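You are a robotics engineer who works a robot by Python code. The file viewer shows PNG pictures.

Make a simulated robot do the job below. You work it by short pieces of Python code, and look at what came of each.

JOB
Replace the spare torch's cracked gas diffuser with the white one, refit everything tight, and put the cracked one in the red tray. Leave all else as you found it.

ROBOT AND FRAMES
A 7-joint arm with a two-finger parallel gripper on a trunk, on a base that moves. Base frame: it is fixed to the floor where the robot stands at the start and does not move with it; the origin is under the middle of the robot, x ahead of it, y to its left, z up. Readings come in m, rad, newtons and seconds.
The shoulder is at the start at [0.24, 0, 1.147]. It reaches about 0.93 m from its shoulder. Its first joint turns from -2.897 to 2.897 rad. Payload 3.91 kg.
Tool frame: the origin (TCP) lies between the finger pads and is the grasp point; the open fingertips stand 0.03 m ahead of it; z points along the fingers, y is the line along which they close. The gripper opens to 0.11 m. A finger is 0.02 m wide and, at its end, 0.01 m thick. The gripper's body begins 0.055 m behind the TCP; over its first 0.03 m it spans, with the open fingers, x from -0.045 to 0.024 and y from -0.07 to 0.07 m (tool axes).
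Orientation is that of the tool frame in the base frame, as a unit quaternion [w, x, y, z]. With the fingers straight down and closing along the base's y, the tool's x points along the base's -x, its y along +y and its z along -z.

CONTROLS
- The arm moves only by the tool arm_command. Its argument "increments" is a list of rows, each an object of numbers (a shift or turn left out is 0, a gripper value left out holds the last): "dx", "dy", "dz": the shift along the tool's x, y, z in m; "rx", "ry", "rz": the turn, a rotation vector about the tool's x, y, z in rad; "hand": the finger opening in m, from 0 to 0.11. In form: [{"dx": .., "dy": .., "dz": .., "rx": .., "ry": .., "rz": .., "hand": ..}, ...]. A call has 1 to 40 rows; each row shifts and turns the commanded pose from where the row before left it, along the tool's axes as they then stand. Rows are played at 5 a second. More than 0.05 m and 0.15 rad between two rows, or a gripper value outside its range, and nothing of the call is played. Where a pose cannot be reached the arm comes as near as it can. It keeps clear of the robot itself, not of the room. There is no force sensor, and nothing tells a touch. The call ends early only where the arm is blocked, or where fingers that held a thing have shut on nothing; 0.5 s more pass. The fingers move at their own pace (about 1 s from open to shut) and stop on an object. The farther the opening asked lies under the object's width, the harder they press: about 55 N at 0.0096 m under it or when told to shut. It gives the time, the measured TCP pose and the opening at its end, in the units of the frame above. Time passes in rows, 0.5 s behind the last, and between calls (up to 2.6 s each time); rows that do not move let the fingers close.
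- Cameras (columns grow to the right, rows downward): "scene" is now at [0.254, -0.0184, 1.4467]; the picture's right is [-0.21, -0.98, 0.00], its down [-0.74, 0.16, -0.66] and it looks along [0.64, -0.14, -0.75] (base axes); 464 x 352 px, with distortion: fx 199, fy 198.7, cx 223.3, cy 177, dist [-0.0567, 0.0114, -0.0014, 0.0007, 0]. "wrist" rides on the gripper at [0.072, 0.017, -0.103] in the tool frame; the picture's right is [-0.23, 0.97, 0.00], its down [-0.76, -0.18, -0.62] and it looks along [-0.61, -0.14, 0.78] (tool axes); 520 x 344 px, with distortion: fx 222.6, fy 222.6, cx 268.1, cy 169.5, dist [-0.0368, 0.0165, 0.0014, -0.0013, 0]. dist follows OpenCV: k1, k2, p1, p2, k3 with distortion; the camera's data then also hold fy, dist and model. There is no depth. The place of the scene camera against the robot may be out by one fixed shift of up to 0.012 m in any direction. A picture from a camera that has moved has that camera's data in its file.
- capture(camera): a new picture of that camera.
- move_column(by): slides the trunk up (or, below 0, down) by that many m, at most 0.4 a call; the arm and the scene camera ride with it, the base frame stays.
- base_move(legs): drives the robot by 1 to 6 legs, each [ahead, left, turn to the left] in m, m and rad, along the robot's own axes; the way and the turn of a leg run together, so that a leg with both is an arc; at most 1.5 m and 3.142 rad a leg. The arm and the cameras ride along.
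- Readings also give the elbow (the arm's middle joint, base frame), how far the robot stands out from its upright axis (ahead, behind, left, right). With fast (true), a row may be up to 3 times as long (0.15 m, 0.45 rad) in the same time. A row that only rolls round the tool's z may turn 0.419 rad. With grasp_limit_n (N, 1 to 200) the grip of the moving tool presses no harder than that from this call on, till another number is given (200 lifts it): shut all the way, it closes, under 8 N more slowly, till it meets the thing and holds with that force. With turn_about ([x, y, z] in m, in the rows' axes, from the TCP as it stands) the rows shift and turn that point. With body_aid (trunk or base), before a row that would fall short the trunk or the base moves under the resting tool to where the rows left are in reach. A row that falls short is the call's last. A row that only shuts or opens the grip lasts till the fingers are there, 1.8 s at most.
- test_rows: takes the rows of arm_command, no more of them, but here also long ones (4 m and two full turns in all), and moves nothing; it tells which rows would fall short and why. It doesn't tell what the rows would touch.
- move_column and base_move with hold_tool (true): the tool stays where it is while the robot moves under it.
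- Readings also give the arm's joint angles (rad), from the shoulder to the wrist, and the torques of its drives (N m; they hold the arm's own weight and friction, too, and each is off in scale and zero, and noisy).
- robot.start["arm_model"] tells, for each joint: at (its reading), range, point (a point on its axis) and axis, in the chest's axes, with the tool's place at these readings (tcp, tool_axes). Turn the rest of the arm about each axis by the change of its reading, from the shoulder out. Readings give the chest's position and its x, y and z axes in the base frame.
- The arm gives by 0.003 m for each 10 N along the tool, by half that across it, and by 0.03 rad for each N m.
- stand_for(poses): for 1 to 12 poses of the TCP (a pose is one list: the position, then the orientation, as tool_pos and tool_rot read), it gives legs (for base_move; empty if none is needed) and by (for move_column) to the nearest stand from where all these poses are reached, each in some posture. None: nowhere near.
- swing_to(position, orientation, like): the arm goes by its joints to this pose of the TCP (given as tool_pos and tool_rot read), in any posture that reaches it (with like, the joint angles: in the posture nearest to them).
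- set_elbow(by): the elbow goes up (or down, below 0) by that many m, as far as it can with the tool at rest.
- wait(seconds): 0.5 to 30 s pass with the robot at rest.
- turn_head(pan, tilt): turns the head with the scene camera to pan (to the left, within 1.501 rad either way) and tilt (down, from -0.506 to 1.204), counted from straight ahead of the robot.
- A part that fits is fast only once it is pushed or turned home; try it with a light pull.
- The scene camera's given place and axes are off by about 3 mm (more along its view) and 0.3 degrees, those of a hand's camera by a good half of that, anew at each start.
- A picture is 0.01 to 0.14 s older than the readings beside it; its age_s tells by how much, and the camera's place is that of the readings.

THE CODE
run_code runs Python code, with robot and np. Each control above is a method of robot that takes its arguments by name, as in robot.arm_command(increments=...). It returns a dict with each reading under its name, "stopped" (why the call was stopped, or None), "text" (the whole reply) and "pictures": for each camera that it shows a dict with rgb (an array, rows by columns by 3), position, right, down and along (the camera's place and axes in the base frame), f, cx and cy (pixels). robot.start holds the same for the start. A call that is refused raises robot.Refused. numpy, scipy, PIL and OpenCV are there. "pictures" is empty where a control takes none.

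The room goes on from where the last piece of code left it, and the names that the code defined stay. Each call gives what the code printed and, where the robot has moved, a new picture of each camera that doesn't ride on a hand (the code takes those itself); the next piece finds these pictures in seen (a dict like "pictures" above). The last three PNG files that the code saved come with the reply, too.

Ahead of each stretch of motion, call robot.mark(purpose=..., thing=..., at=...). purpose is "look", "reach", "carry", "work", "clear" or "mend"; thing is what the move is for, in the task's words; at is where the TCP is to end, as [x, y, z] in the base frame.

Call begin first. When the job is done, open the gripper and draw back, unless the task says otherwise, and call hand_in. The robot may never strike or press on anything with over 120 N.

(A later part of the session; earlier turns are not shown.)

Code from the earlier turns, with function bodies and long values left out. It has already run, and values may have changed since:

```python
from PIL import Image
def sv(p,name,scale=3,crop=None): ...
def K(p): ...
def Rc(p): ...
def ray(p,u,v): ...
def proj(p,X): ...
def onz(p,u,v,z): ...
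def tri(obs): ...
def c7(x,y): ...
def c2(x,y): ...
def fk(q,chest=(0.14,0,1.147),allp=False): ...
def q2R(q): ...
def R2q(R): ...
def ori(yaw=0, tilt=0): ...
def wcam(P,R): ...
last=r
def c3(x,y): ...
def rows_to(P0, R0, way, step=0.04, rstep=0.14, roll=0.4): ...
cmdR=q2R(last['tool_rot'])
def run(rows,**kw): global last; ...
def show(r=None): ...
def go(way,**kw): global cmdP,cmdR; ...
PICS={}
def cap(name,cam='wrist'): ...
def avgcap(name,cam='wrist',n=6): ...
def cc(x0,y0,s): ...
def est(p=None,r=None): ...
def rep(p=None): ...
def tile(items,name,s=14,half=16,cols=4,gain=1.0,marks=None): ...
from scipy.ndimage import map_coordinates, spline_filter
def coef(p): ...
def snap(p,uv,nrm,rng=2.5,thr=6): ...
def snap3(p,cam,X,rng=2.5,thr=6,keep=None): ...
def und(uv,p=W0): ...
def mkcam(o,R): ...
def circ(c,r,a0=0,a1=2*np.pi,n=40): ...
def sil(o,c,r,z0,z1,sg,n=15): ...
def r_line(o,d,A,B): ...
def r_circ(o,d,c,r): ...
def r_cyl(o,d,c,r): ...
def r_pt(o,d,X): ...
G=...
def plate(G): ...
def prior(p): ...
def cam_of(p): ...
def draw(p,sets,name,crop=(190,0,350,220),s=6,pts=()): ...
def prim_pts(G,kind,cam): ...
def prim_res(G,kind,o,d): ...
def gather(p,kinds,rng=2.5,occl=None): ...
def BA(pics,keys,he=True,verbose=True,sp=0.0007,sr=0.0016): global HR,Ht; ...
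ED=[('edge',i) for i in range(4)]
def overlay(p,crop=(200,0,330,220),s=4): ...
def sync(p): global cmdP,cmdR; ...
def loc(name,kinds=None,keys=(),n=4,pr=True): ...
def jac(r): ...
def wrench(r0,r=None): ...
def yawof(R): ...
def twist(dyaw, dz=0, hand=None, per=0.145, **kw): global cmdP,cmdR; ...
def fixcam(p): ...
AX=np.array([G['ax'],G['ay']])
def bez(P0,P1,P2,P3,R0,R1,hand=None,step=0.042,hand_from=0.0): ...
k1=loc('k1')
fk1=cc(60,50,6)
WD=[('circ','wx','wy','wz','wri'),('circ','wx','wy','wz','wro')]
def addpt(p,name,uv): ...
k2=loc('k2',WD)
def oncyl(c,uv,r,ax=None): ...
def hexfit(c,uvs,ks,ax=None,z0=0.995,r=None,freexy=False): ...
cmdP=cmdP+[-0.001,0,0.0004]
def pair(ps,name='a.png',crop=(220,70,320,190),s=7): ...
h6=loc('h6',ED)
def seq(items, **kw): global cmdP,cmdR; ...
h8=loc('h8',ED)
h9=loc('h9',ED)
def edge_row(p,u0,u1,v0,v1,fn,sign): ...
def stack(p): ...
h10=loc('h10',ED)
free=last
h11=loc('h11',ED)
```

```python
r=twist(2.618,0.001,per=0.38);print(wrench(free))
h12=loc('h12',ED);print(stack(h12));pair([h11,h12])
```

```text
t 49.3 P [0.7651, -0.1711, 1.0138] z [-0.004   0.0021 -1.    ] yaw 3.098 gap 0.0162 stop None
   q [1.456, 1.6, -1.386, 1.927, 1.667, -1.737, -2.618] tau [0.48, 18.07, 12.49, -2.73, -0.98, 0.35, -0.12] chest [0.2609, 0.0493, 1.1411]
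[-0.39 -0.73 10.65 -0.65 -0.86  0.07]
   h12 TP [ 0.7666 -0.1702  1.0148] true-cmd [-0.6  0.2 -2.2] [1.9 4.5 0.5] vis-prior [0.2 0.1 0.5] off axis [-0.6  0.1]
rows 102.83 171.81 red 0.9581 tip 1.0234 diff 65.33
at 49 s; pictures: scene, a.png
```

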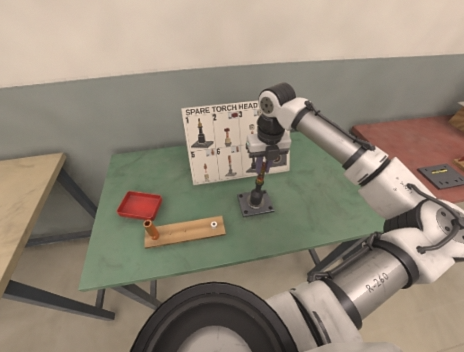

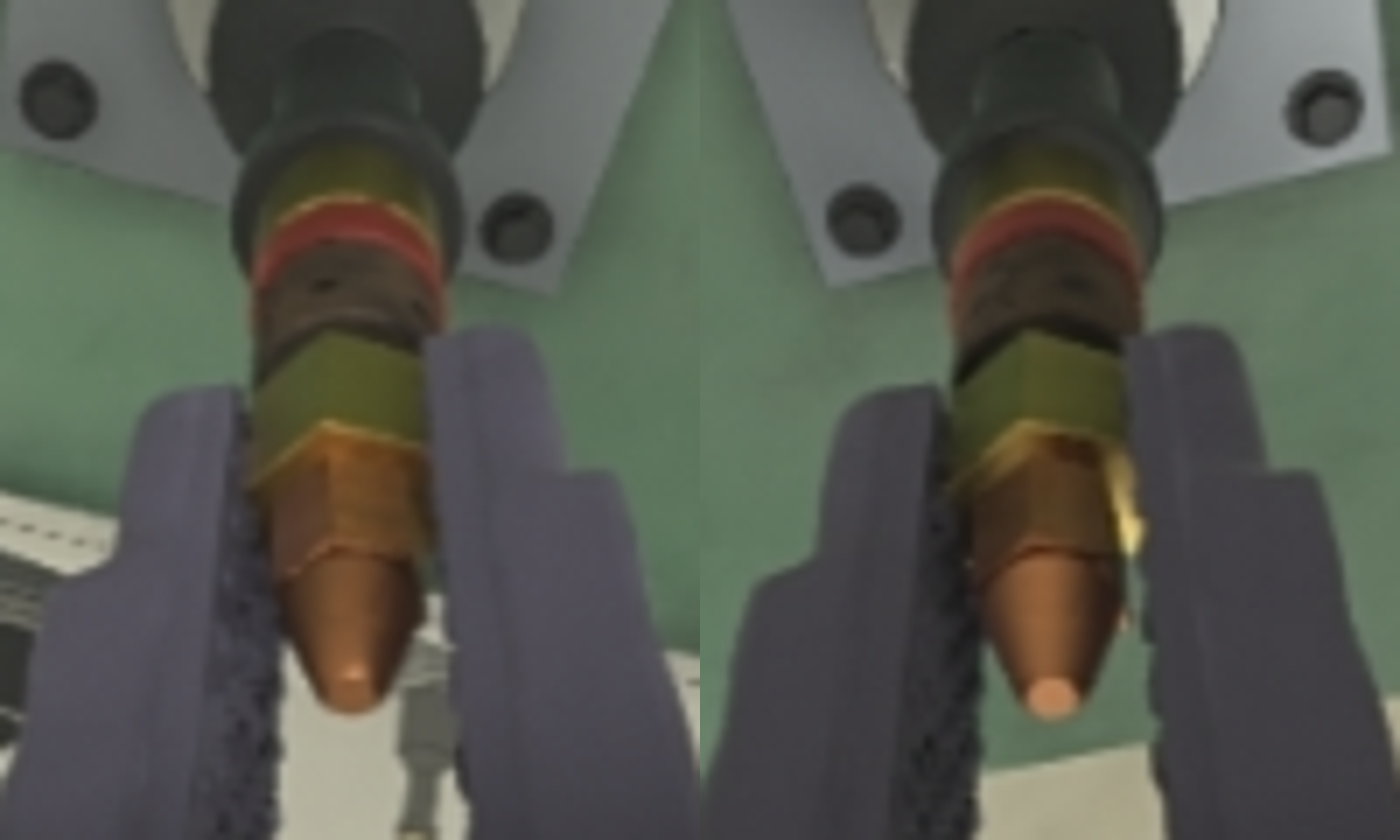

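```python
r=seq([('m',0,0,-0.0025),('h',0.028),('t',-5.236,-0.0017,0.41)])
h13=loc('h13',ED);free=last;print(stack(h13))
r=seq([('h',0.0),('t',2.618,0.004,0.38)]);print(wrench(free))
h14=loc('h14',ED);print(stack(h14));pair([h13,h14])
```

```text
t 52.9 P [0.7644, -0.1713, 1.0139] z [-0.0026 -0.0037 -1.    ] yaw -2.144 gap 0.0282 stop None
   q [1.48, 1.897, -1.595, 1.929, 1.868, -1.44, 2.566] tau [0.24, 13.95, 8.02, -2.13, -0.05, -0.01, -0.08] chest [0.2593, 0.0503, 1.1422]
   h13 TP [ 0.7664 -0.1701  1.0143] true-cmd [-0.8  0.3  1.5] [-3.1  1.8 -4.1] vis-prior [0.3 0.3 0.7] off axis [-0.8  0.2]
rows 103.66 172.18 red 0.9584 tip 1.0229 diff 64.54
t 55.4 P [0.7677, -0.1712, 1.0134] z [ 0.0054  0.0034 -1.    ] yaw 0.478 gap 0.0165 stop None
   q [1.473, 1.705, -1.461, 1.93, 1.733, -1.62, -0.012] tau [1.62, 17.0, 10.55, -1.38, 0.34, -1.5, -0.1] chest [0.2604, 0.0498, 1.1419]
[-7.18  0.5   9.96 -0.44  0.05  0.02]
   h14 TP [ 0.7679 -0.1702  1.0141] true-cmd [ 0.8  0.3 -2.7] [ 1.2 -5.5 -0.7] vis-prior [0.3 0.1 0.3] off axis [0.7 0.2]
rows 103.29 172.35 red 0.9589 tip 1.0234 diff 64.50
at 55 s; pictures: scene, a.png
```

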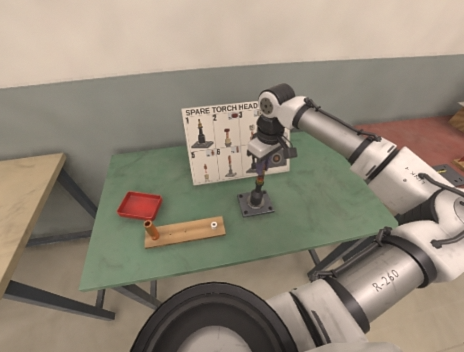

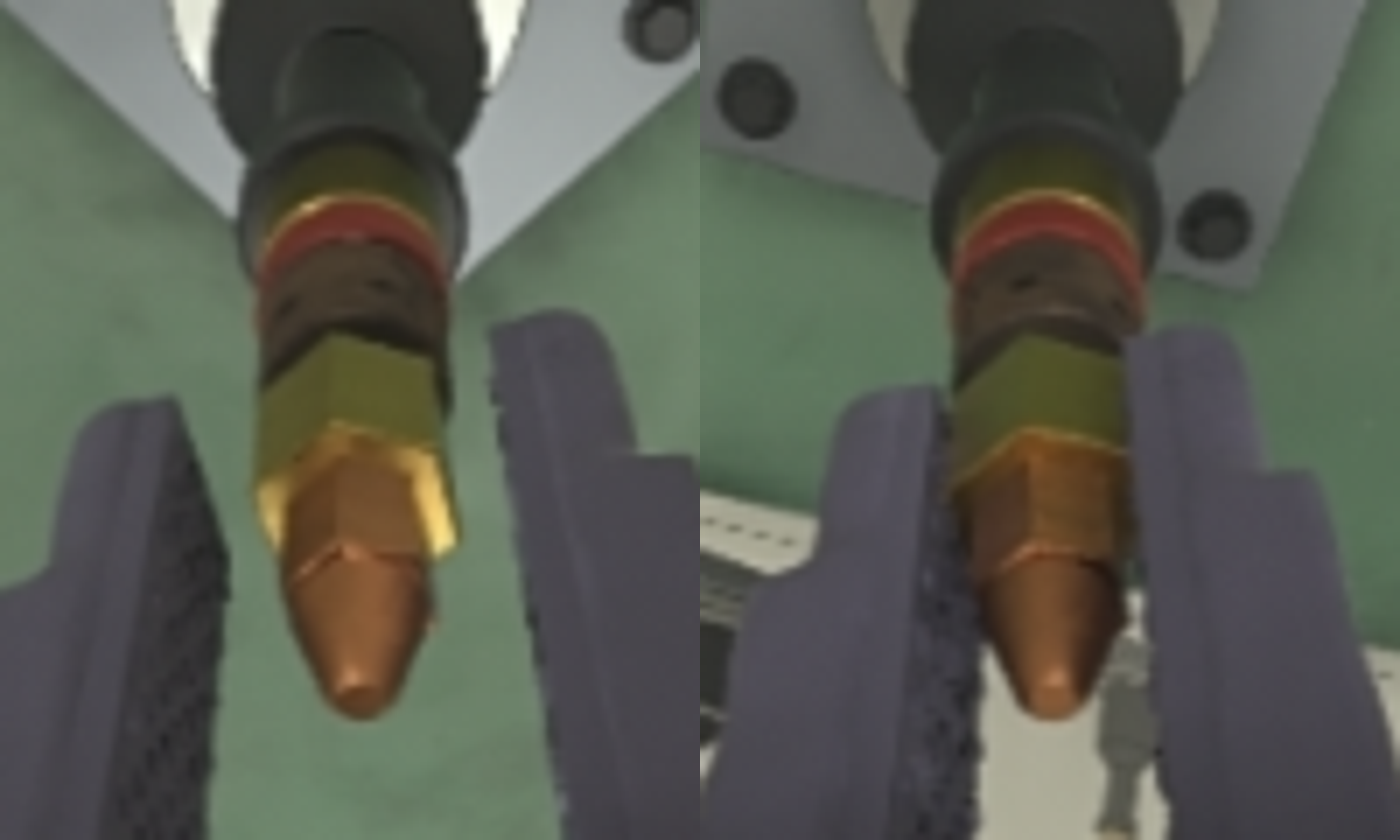

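```python
r=twist(2.618,0.001,per=0.38);print(wrench(free))
h15=loc('h15',ED);print(stack(h15));pair([h14,h15])
```

```text
t 57.3 P [0.7641, -0.1705, 1.0144] z [-0.004   0.0021 -1.    ] yaw 3.102 gap 0.0165 stop None
   q [1.454, 1.593, -1.382, 1.927, 1.66, -1.745, -2.621] tau [0.02, 17.76, 13.14, -1.9, -0.81, 0.6, -0.08] chest [0.2601, 0.0493, 1.1421]
[-0.73  1.01 11.4  -0.61 -1.06  0.  ]
   h15 TP [ 0.7665 -0.1702  1.0157] true-cmd [-0.7  0.3 -2.1] [-0.4  4.4  4.7] vis-prior [ 0.6 -0.1  0.6] off axis [-0.7  0.2]
rows 102.81 172.50 red 0.9592 tip 1.0250 diff 65.85
at 57 s; pictures: scene, a.png
```

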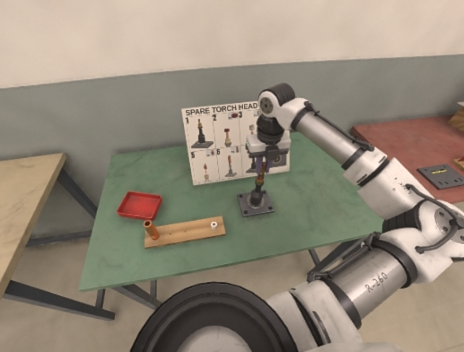

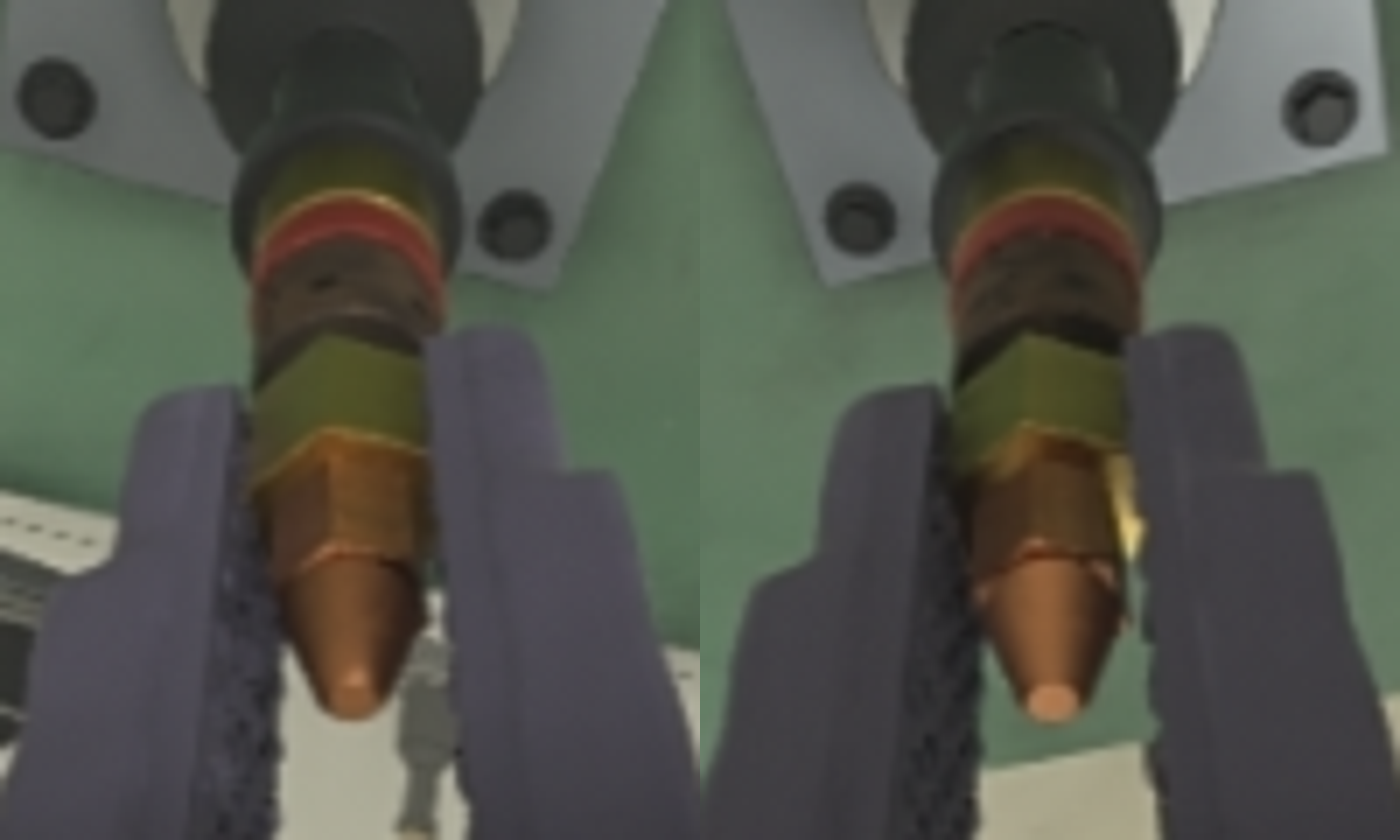

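```python
r=seq([('m',0,0,-0.0025),('h',0.028),('t',-5.236,-0.0013,0.41)])
h16=loc('h16',ED);free=last;print(stack(h16))
r=seq([('h',0.0),('t',2.618,0.004,0.38)]);print(wrench(free))
h17=loc('h17',ED);print(stack(h17));pair([h16,h17])
```

```text
t 61.0 P [0.766, -0.1704, 1.015] z [ 0.0002 -0.0045 -1.    ] yaw -2.145 gap 0.0281 stop None
   q [1.48, 1.88, -1.581, 1.932, 1.852, -1.456, 2.576] tau [0.08, 13.88, 8.23, -2.06, -0.04, 0.04, -0.09] chest [0.2617, 0.0499, 1.1437]
   h16 TP [ 0.7667 -0.1694  1.016 ] true-cmd [-0.4  1.   2. ] [-5.6 -0.4 -4.7] vis-prior [ 0.1 -0.   0.6] off axis [-0.5  0.9]
rows 103.45 172.42 red 0.9580 tip 1.0240 diff 66.01
t 63.5 P [0.7661, -0.1716, 1.0175] z [ 0.0039  0.001  -1.    ] yaw 0.485 gap 0.0161 stop None
   q [1.471, 1.688, -1.445, 1.929, 1.724, -1.642, -0.014] tau [1.03, 16.74, 10.69, -1.9, -0.02, -1.09, -0.03] chest [0.2607, 0.0489, 1.1444]
[-4.01  0.02  8.89 -0.5   0.21 -0.06]
   h17 TP [ 0.767  -0.1707  1.017 ] true-cmd [-0.1 -0.3 -1. ] [ 0.6 -3.4  3.9] vis-prior [-0.1  0.2 -0.6] off axis [-0.2 -0.3]
rows 103.35 172.30 red 0.9591 tip 1.0251 diff 65.95
at 63 s; pictures: scene, a.png
```

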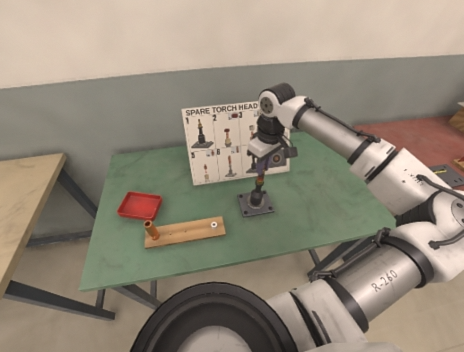

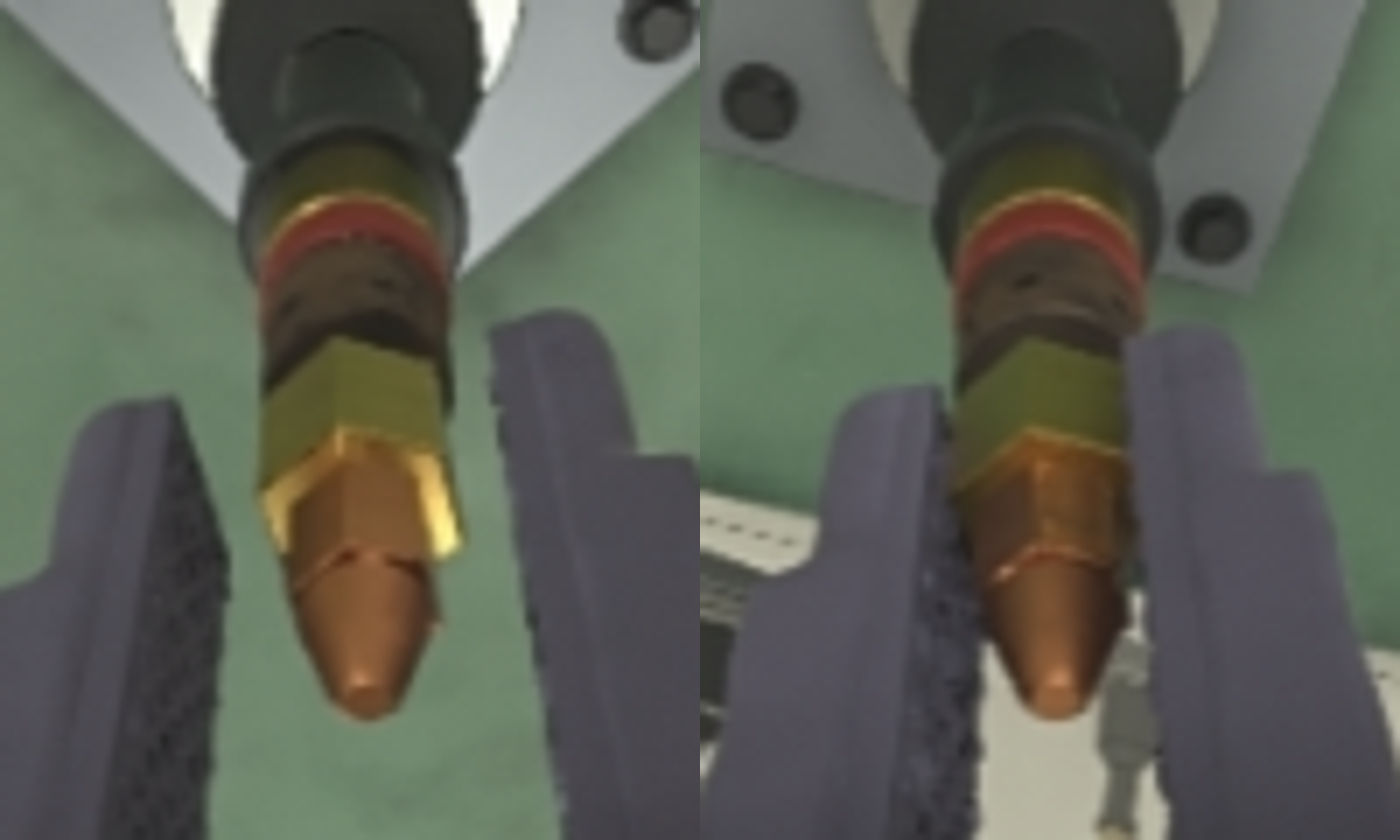

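```python
r=twist(2.618,0.001,per=0.38);print(wrench(free))
h18=loc('h18',ED);print(stack(h18));pair([h17,h18])
```

```text
t 65.7 P [0.7663, -0.1719, 1.0198] z [-0.002  0.    -1.   ] yaw 3.096 gap 0.0161 stop None
   q [1.45, 1.587, -1.372, 1.922, 1.656, -1.754, -2.616] tau [-0.24, 15.09, 8.53, -0.67, 0.04, -0.03, -0.02] chest [0.2596, 0.0501, 1.1448]
[-3.4   3.12  1.21 -0.62 -0.58 -0.07]
   h18 TP [ 0.7675 -0.1708  1.0204] true-cmd [ 0.4 -0.4  1.4] [ 0.3  2.5 -1. ] vis-prior [ 0.6 -0.3  0.6] off axis [ 0.3 -0.5]
rows 102.34 172.54 red 0.9598 tip 1.0284 diff 68.59
at 66 s; pictures: scene, a.png
```

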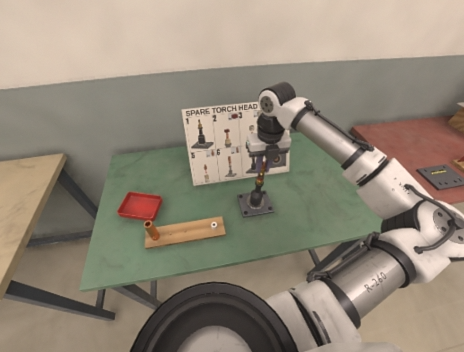

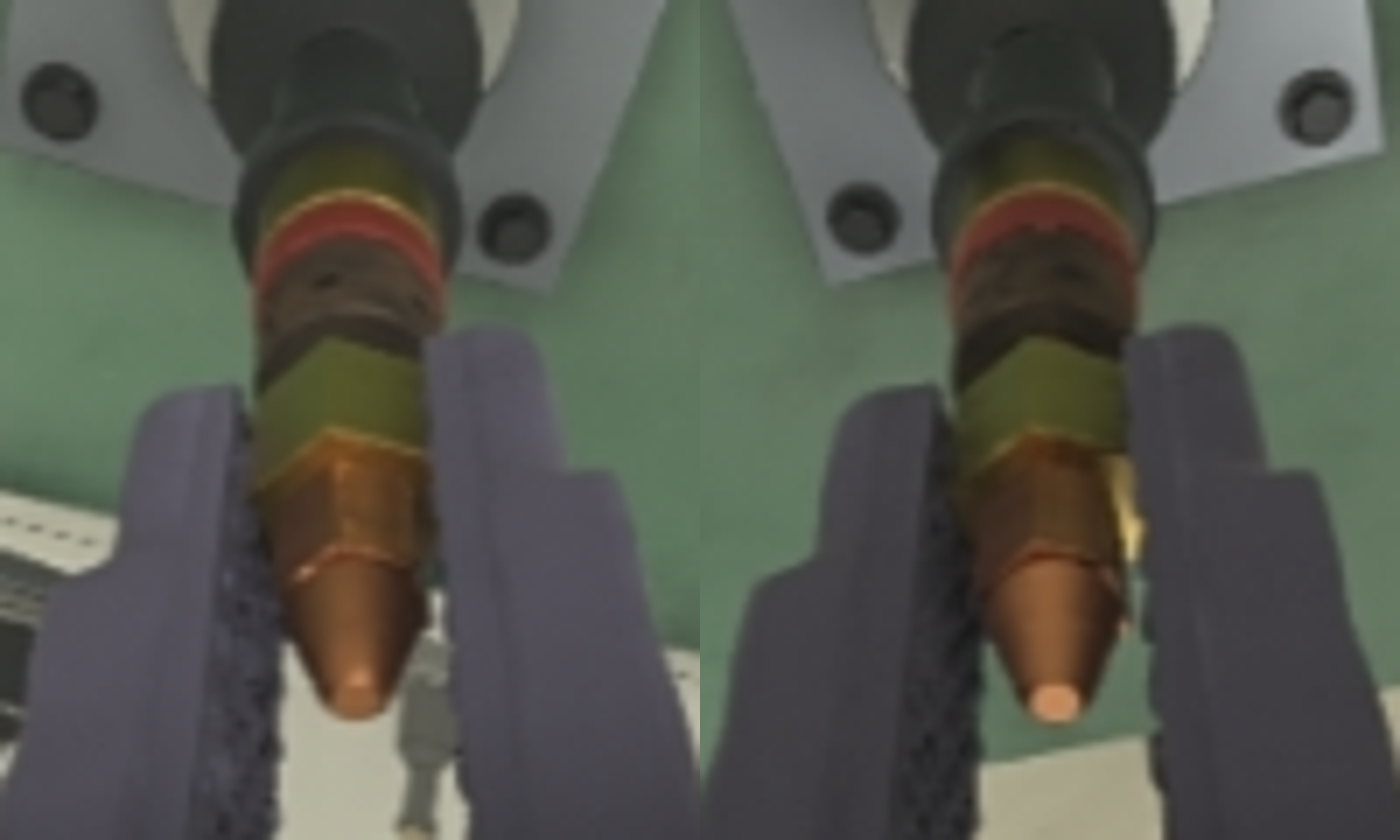

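```python
YP=yawof(cmdR);print(YP,cmdP)
cmdP=cmdP+[0,0,0.001]
P1=np.array([G['p1x'],G['p1y']])
robot.mark(purpose='carry',thing='brass tip holder with contact tip',at=[*P1,0.845])
r=go([((*AX,1.032),ori(YP),None,0.006),((*AX,1.06),ori(YP),None,0.02)]);print(wrench(free))
h19=loc('h19',ED);pair([h18,h19])
```

```text
3.097971666306946 [ 0.7671 -0.1704  1.019 ]
t 66.9 P [0.7635, -0.1707, 1.0595] z [-0.002  0.    -1.   ] yaw 3.096 gap 0.0161 stop None
   q [1.457, 1.698, -1.344, 1.895, 1.768, -1.745, -2.627] tau [-0.15, 14.95, 8.42, -1.27, 0.03, -0.14, -0.02] chest [0.2594, 0.0509, 1.1439]
   err [-0.0036 -0.0003 -0.0005] [ 0.      0.002  -0.0024]
[-1.82  2.03  1.06 -0.45 -0.16 -0.07]
   h19 TP [ 0.7654 -0.1707  1.0611] true-cmd [-1.8 -0.3  1.1] [-0.1  2.3 -1.9] vis-prior [ 0.4 -0.4  0.6] off axis [-1.8 -0.4]
at 67 s; pictures: scene, a.png
```

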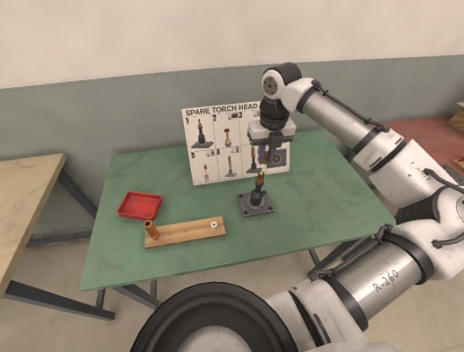

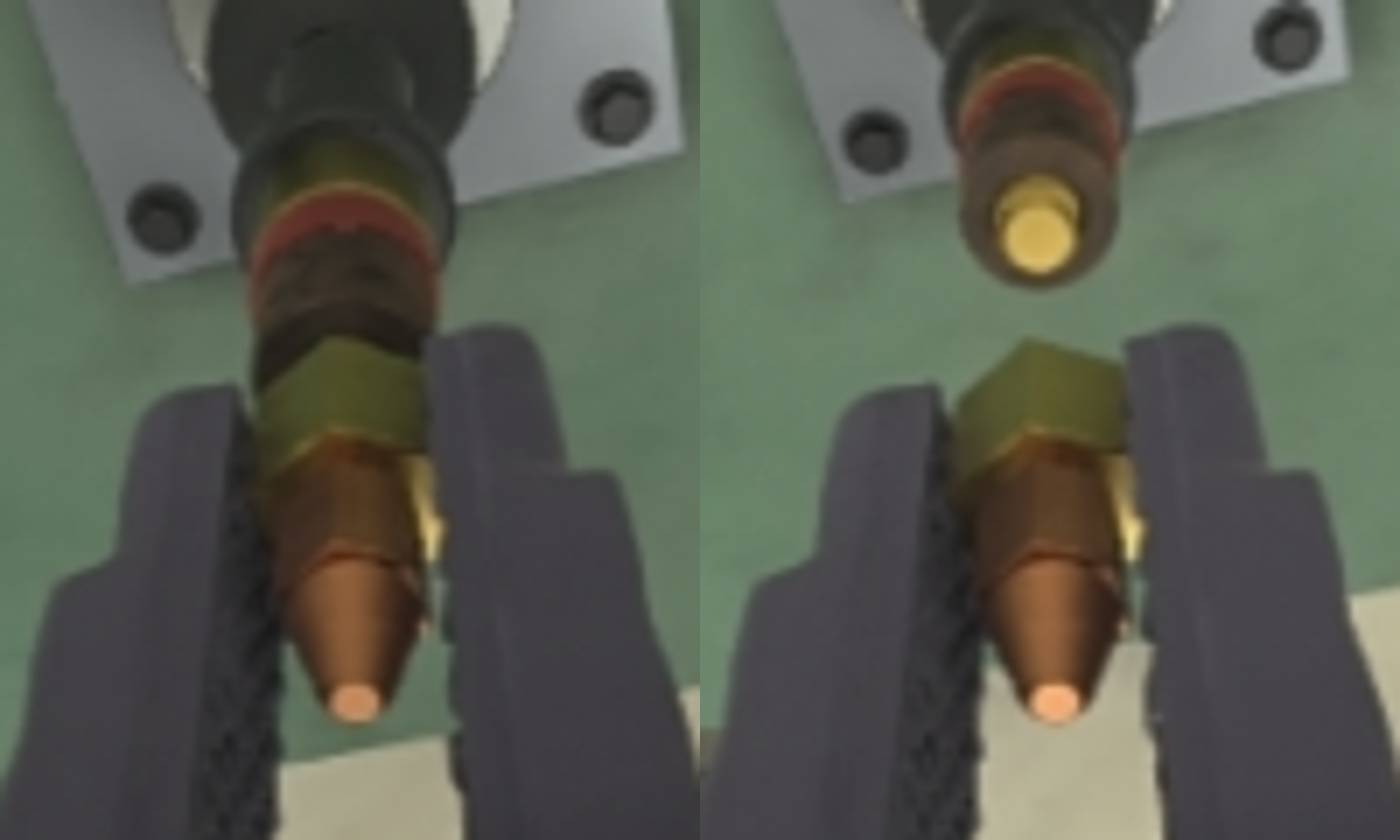

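```python
PH=np.array([0.7027,0.052])
robot.mark(purpose='carry',thing='brass tip holder with contact tip',at=[*PH,0.845])
cmdP=cmdP+[-0.0006,0,0.0003]
way=bez(cmdP,(0.745,-0.09,1.06),(*PH,0.98),(*PH,0.862),cmdR,ori(YP))
t=robot.test_rows(increments=rows_to(cmdP,cmdR,way))['text'];print(t)
assert t.startswith('every')
r=go(way);free=last
k4=loc('k4',WD);sv(k4,'w.png',2);Image.fromarray(overlay(k4,(230,70,370,190),7)).save('a.png')
```

```text
every row is in reach
t 69.2 P [0.7035, 0.049, 0.8604] z [-0.002  0.    -1.   ] yaw 3.096 gap 0.0161 stop None
   q [1.162, 1.51, -1.782, 2.318, 1.384, -1.459, -1.923] tau [0.28, 12.47, 7.41, 1.53, 0.12, -0.1, -0.02] chest [0.2595, 0.0509, 1.1434]
   err [ 0.0008 -0.003  -0.0016] [ 0.      0.002  -0.0024]
   k4 TP [0.7047 0.0502 0.8612] true-cmd [ 2.  -1.8 -0.8] [ 0.5  2.  -1.2] vis-prior [ 0.8 -0.2 -0.1] off axis [-62.5 220.5]
at 69 s; pictures: scene, w.png, a.png
```

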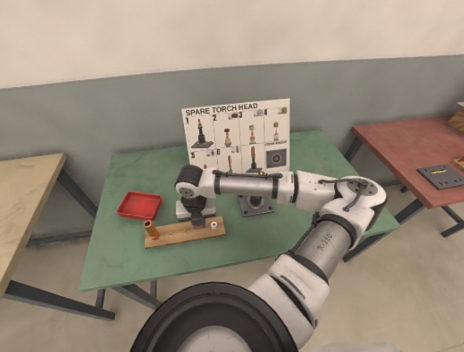

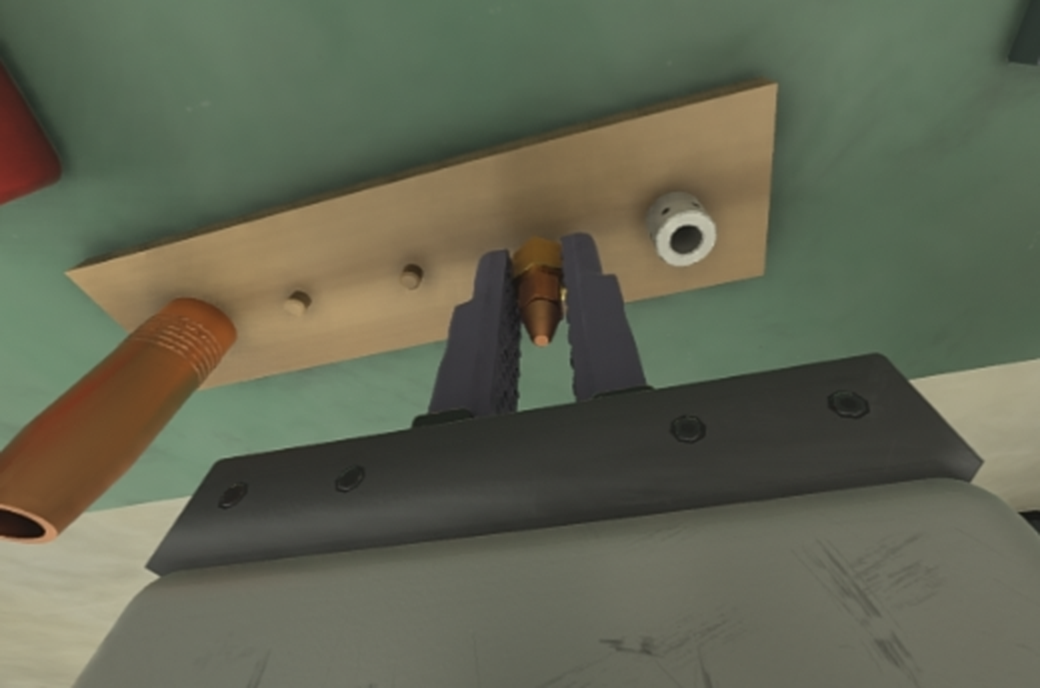

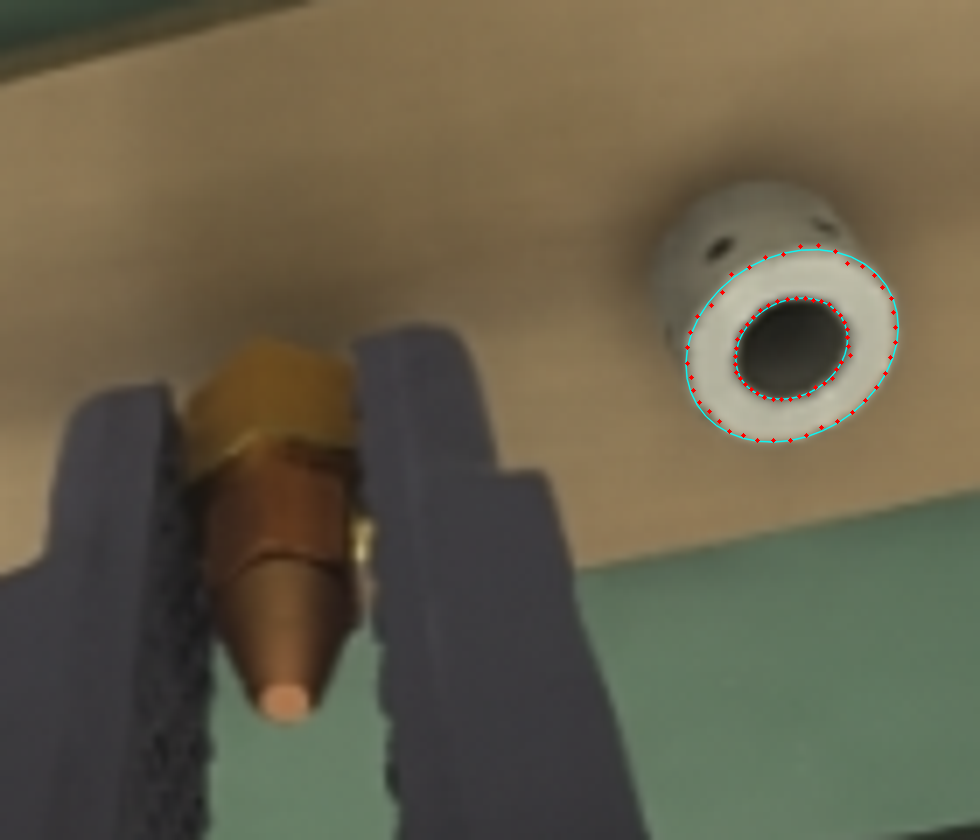

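```python
r=go([((*PH,0.8438),ori(YP),None,0.005)]);print(wrench(free))
k5=loc('k5',WD);pair([k4,k5])
```

```text
t 70.4 P [0.7026, 0.0505, 0.8463] z [ 0.  0. -1.] yaw 3.096 gap 0.0161 stop None
   q [1.155, 1.487, -1.82, 2.309, 1.34, -1.443, -1.916] tau [-0.82, 11.14, 5.13, 1.76, 0.19, -0.12, 0.02] chest [0.2592, 0.0509, 1.1436]
   err [-0.0001 -0.0015  0.0025] [-0.     -0.     -0.0024]
[-0.72  3.34 -7.   -0.67 -0.08 -0.04]
   k5 TP [0.7037 0.0522 0.8462] true-cmd [1.  0.2 2.4] [ 1.3 -0.3 -2.8] vis-prior [ 0.7 -1.  -0.6] off axis [-63.5 222.5]
at 70 s; pictures: scene, a.png
```

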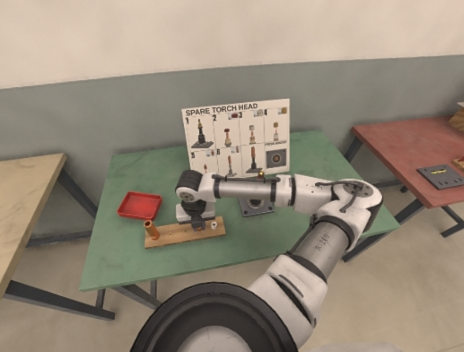

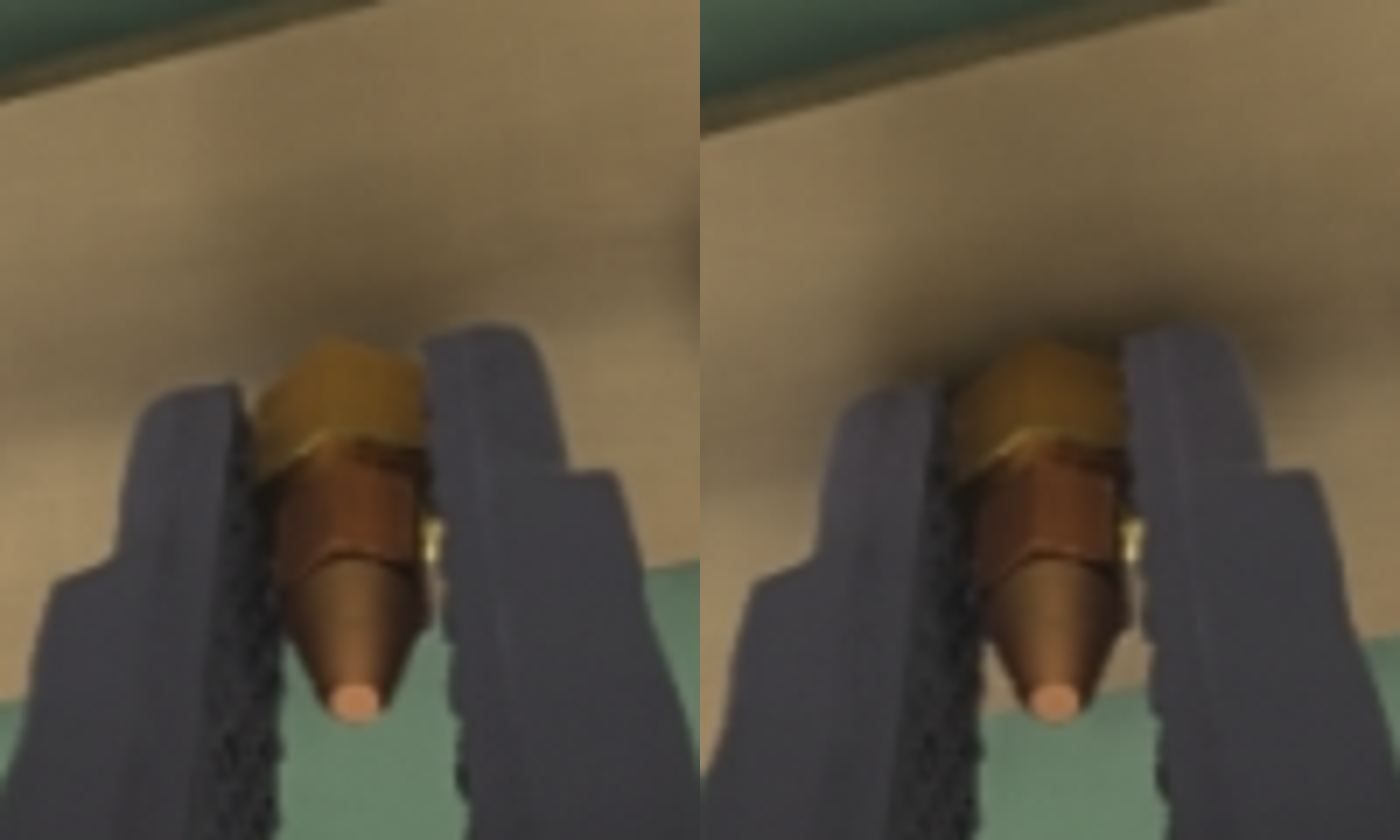

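```python
HOL=k5['TP'].copy()
robot.mark(purpose='clear',thing='brass tip holder with contact tip',at=[*PH,0.90])
r=go([((*PH,0.8456),ori(YP),None),((*PH,0.8456),ori(YP),0.033),((*PH,0.90),ori(YP),0.033,0.028)])
k6=loc('k6',WD)
robot.mark(purpose='reach',thing='cracked gas diffuser',at=[*AX,0.993])
way=bez(cmdP,(*PH,1.0),(0.755,-0.13,1.09),(*AX,1.025),cmdR,ori(YP))
print(np.array([w_[0] for w_ in way])[-5:])
t=robot.test_rows(increments=rows_to(cmdP,cmdR,way))['text'];print(t)
assert t.startswith('every')
r=go(way+[((*AX,1.015),ori(YP),None)])
d1=loc('d1',ED);pair([k6,d1])
```

```text
t 72.1 P [0.7014, 0.0514, 0.8996] z [ 0.  0. -1.] yaw 3.096 gap 0.0332 stop None
   q [1.164, 1.559, -1.688, 2.342, 1.478, -1.496, -1.913] tau [-0.77, 11.57, 6.98, 0.33, 0.11, -0.16, -0.1] chest [0.2594, 0.0509, 1.1437]
   err [-0.0013 -0.0006 -0.0004] [-0.     -0.     -0.0024]
   k6 TP [0.7037 0.0523 0.8998] true-cmd [ 1.   0.3 -0.2] [-0.7 -1.7 -2.4] vis-prior [ 0.7 -0.4 -0.1] off axis [-63.5 222.6]
[[ 0.7326 -0.0519  1.0284]
 [ 0.7433 -0.0888  1.0422]
 [ 0.7532 -0.1228  1.047 ]
 [ 0.7614 -0.1511  1.0416]
 [ 0.7671 -0.1704  1.025 ]]
every row is in reach
t 74.6 P [0.7656, -0.1711, 1.0143] z [ 0.  0. -1.] yaw 3.096 gap 0.0332 stop None
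   q [1.464, 1.637, -1.415, 1.927, 1.688, -1.693, -2.621] tau [-0.45, 14.51, 8.14, -1.24, -0.05, 0.02, 0.0] chest [0.2595, 0.0503, 1.1423]
   err [-0.0015 -0.0007 -0.0007] [-0.     -0.     -0.0024]
   d1 TP [ 0.7665 -0.1712  1.0154] true-cmd [-0.7 -0.8  0.4] [-0.1 -1.1 -2.1] vis-prior [ 0.5 -0.4  0.8] off axis [-0.7 -0.9]
at 75 s; pictures: scene, a.png
```

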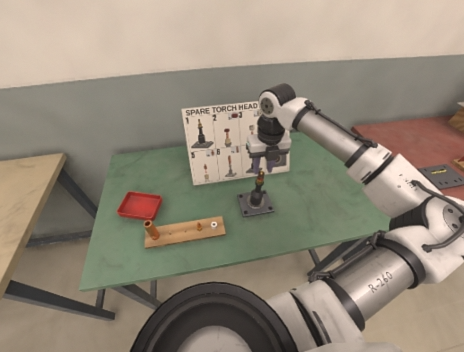

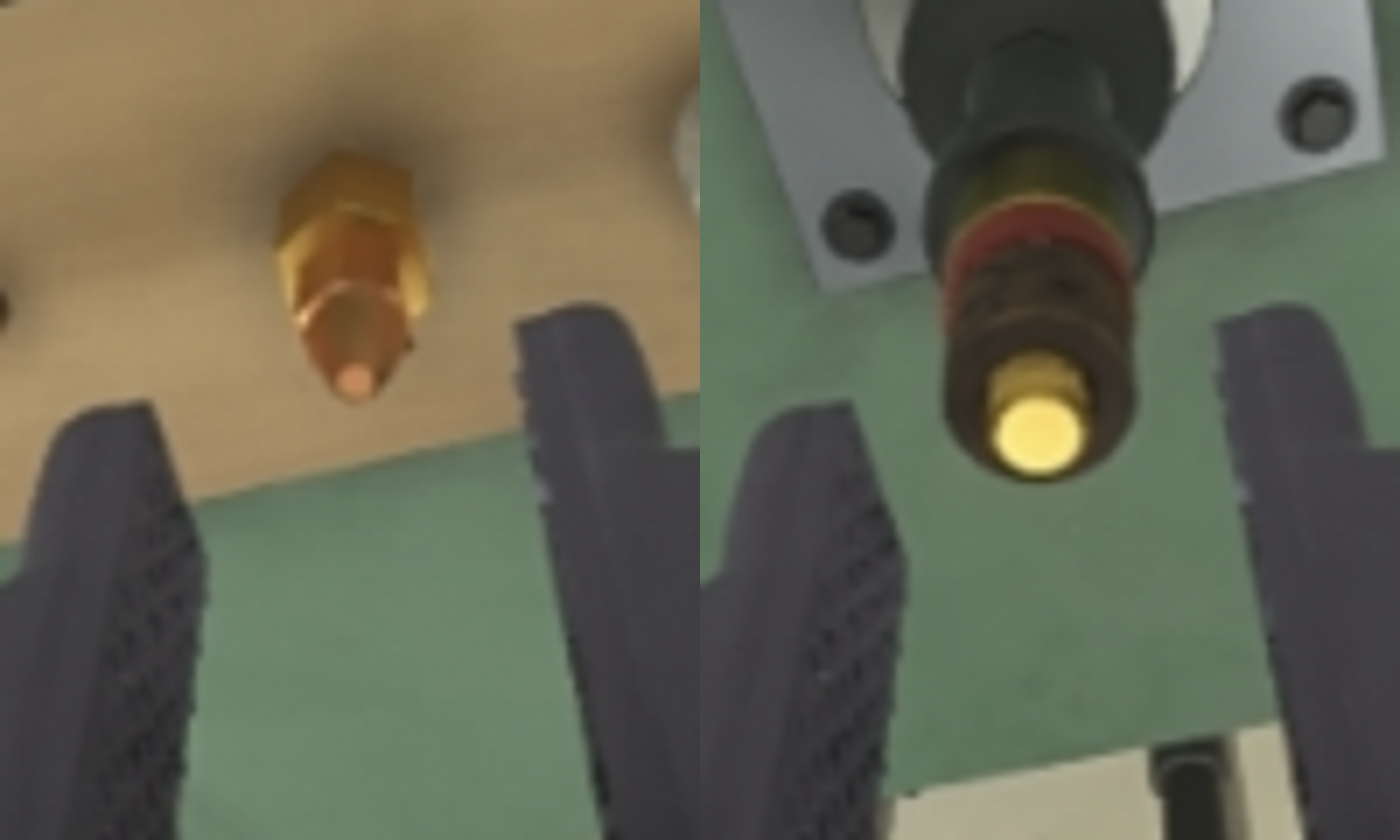

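```python
G.update(sz=0.982,sr=0.0044)
ST=[('circ','ax','ay','sz','sr')]
for i in range(2):
    gather(d1,ED+ST,2);gather(h19,ED+ST,2)
    BA([d1,h19],['sz','sr'],he=False,verbose=i==1)
print((d1['TP'][:2]-AX)*1e3,d1['TP'])
cmdP=cmdP+[-0.0003,-0.0006,0]
r=go([((*AX,0.9935),ori(YP),0.03,0.012)])
d2=loc('d2',ED+ST);free=last
assert np.linalg.norm(d2['TP'][:2]-AX)<0.0013
r=seq([('h',0.0)],grasp_limit_n=15);print(wrench(free))
d3=loc('d3',ED+ST);pair([d2,d3])
```

```text
{'sz': (983.5, 0.5), 'sr': (4.1, 0.1)}
[[ 0.3 -0.7  0.8  0.5 -0.8  0.1]
 [ 0.4 -0.7  0.5  0.4 -0.6  0. ]] cost 8.542635571024414 231
[-0.7871 -1.05  ] [ 0.7664 -0.1715  1.0153]
t 75.5 P [0.7656, -0.1732, 0.9927] z [ 0.  0. -1.] yaw 3.096 gap 0.0301 stop None
   q [1.466, 1.606, -1.449, 1.937, 1.648, -1.674, -2.62] tau [-0.2, 15.22, 8.56, -0.55, 0.04, -0.04, -0.02] chest [0.2596, 0.0503, 1.1423]
   err [-0.0015 -0.0028 -0.0008] [-0.     -0.     -0.0024]
   d2 TP [ 0.7667 -0.1712  0.9942] true-cmd [-0.5 -0.7  0.7] [ 0.5 -0.7 -1.6] vis-prior [ 0.8 -0.3  0.8] off axis [-0.5 -0.8]
t 76.9 P [0.7656, -0.1729, 0.9927] z [ 0.  0. -1.] yaw 3.096 gap 0.0191 stop None
   q [1.466, 1.606, -1.449, 1.939, 1.648, -1.674, -2.618] tau [-0.24, 14.57, 8.44, -0.67, -0.03, -0.1, -0.04] chest [0.2596, 0.0503, 1.1423]
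[ 0.43 -0.33 -0.78 -0.    0.1   0.02]
   d3 TP [ 0.7667 -0.1708  0.9941] true-cmd [-0.5 -0.4  0.6] [ 0.9 -0.8 -1.4] vis-prior [ 0.9 -0.4  0.8] off axis [-0.5 -0.5]
at 77 s; pictures: scene, a.png
```

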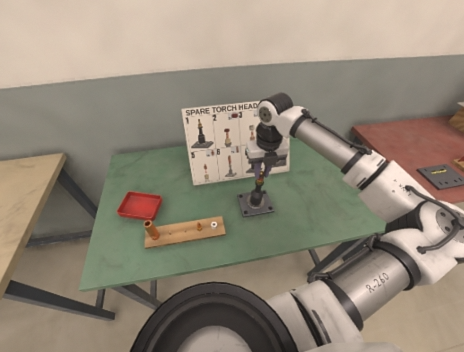

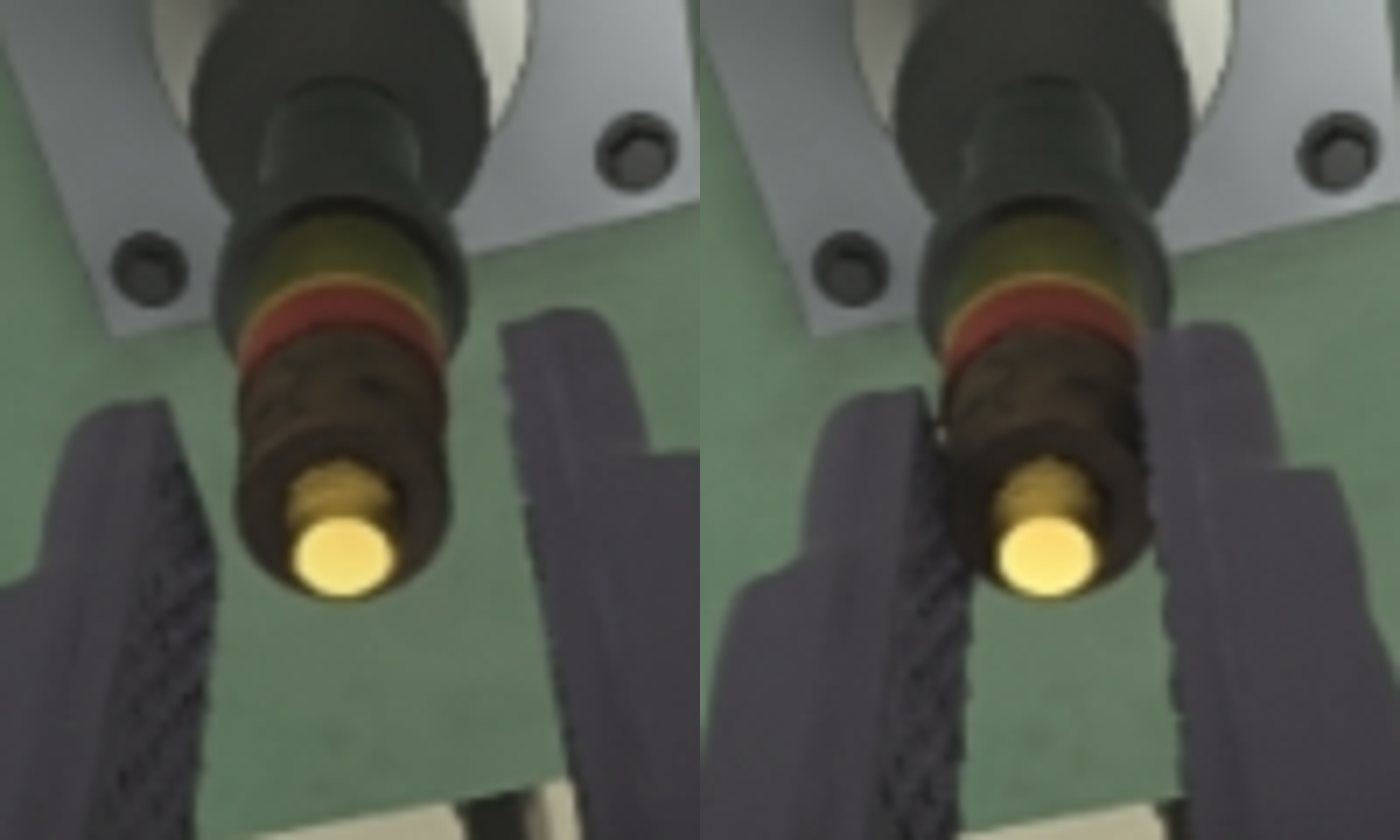

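```python
robot.mark(purpose='work',thing='cracked gas diffuser',at=[*AX,1.032])
r=go([((*AX,1.001),ori(YP),None,0.004)]);print(wrench(free))
d4=loc('d4',ED)
if abs(wrench(free)[2])<5:
    r=go([((*AX,1.032),ori(YP),None,0.008)]);print(wrench(free))
d5=loc('d5',ED);pair([d4,d5])
```

```text
t 77.6 P [0.7655, -0.1717, 1.0014] z [ 0.  0. -1.] yaw 3.096 gap 0.0191 stop None
   q [1.464, 1.613, -1.435, 1.936, 1.658, -1.682, -2.618] tau [-0.49, 15.11, 8.43, -0.81, 0.06, -0.12, -0.06] chest [0.2596, 0.0503, 1.1423]
   err [-0.0016 -0.0013  0.0004] [-0.     -0.     -0.0024]
[ 1.6  -0.28 -0.01  0.04  0.4   0.04]
   d4 TP [ 0.767  -0.1705  1.0011] true-cmd [-0.2 -0.1  0.1] [-0.5 -0.3 -0.8] vis-prior [0.6 0.3 0.6] off axis [-0.2 -0.2]
t 78.8 P [0.7648, -0.1713, 1.0315] z [ 0.  0. -1.] yaw 3.096 gap 0.0191 stop None
   q [1.459, 1.662, -1.388, 1.916, 1.719, -1.712, -2.621] tau [-0.22, 14.84, 8.15, -1.49, 0.05, -0.11, -0.1] chest [0.2596, 0.0503, 1.1428]
   err [-0.0023 -0.0009 -0.0005] [-0.     -0.     -0.0024]
[ 3.18 -1.92 -0.31  0.36  0.71  0.08]
   d5 TP [ 0.767  -0.17    1.0332] true-cmd [-0.1  0.5  1.2] [-0.3 -0.8 -1.1] vis-prior [ 1.  -0.2  0.6] off axis [-0.2  0.4]
at 79 s; pictures: scene, a.png
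```

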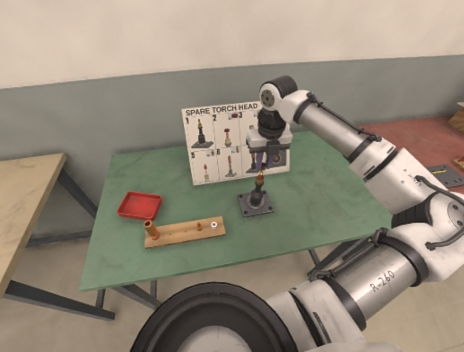

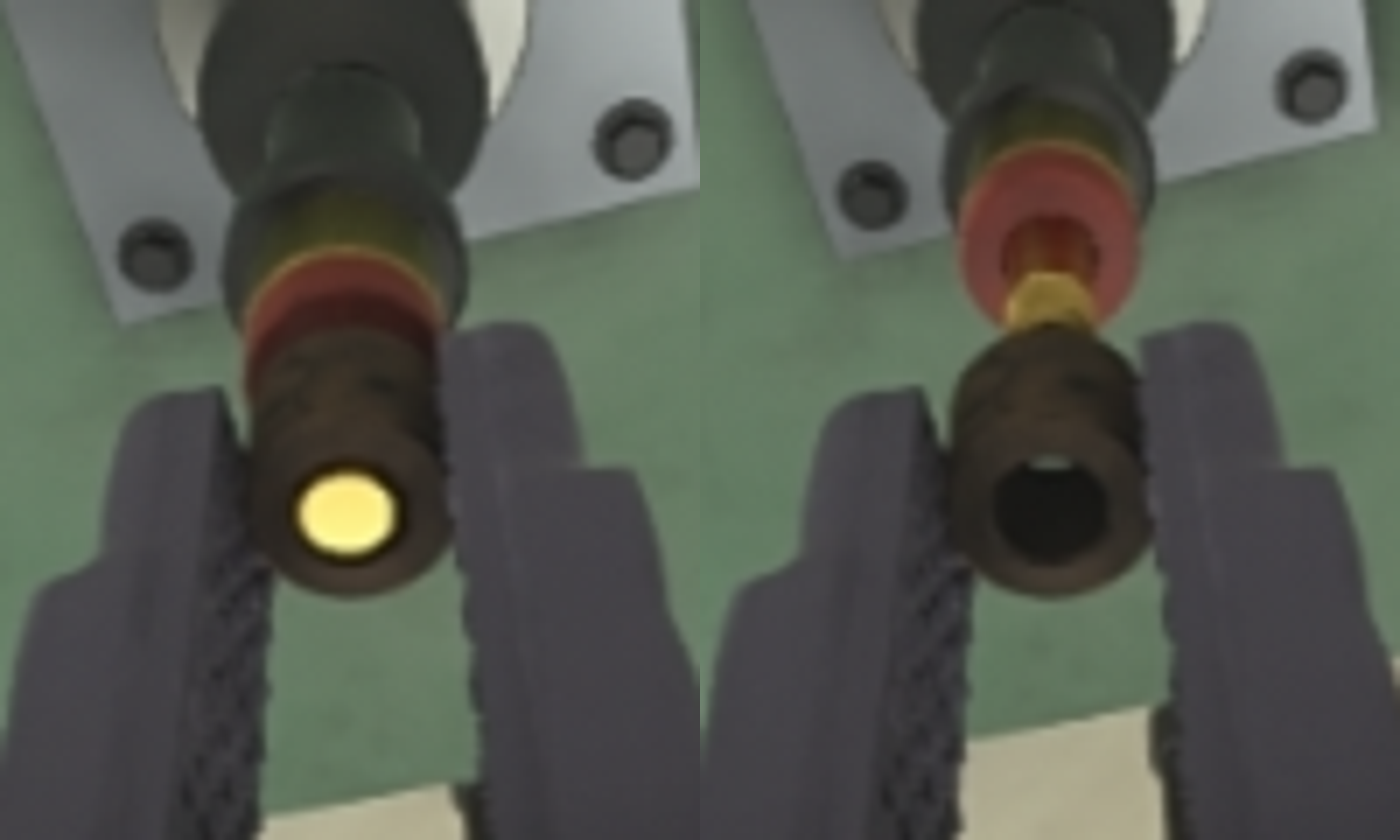

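```python
robot.mark(purpose='carry',thing='cracked gas diffuser',at=[*P1,0.846])
way=bez(cmdP,(0.755,-0.11,1.06),(*P1,1.0),(*P1,0.872),cmdR,ori(YP))
t=robot.test_rows(increments=rows_to(cmdP,cmdR,way))['text'];print(t)
assert t.startswith('every')
r=go(way+[((*P1,0.868),ori(YP),None)]);free=last
k7=loc('k7',WD);sv(k7,'w.png',2)
c=cam_of(k7)
draw(k7,[proj(c,circ([*P1,G['p1z']],0.0037)),proj(c,circ([G['p2x'],G['p2y'],G['p2z']],0.0037))],'a.png',(180,90,320,180),8)
ck=cam_of(k4);print('peg1 from k4',tri([(ck,*c2(411,281)),(cam_of(k1),*fk1(661,385)),(cam_of(k2),*c2(288,303))]))
```

```text
every row is in reach
t 81.3 P [0.7057, 0.1008, 0.8677] z [-0.002  0.    -1.   ] yaw 3.096 gap 0.0191 stop None
   q [1.007, 1.524, -1.765, 2.306, 1.407, -1.459, -1.784] tau [-0.03, 12.57, 7.32, 1.36, -0.05, -0.03, -0.03] chest [0.2596, 0.0503, 1.1419]
   err [ 0.0007 -0.0006 -0.0003] [ 0.      0.002  -0.0024]
   k7 TP [0.7063 0.1014 0.8676] true-cmd [ 1.3 -0.  -0.4] [ 0.3  2.  -2. ] vis-prior [ 0.3  0.1 -0. ] off axis [-60.9 271.7]
peg1 from k4 (array([0.7049, 0.1017, 0.8165]), [0.0003006852045223756, 0.0001678491722604272, 0.0004308221770724167])
at 81 s; pictures: scene, w.png, a.png
```

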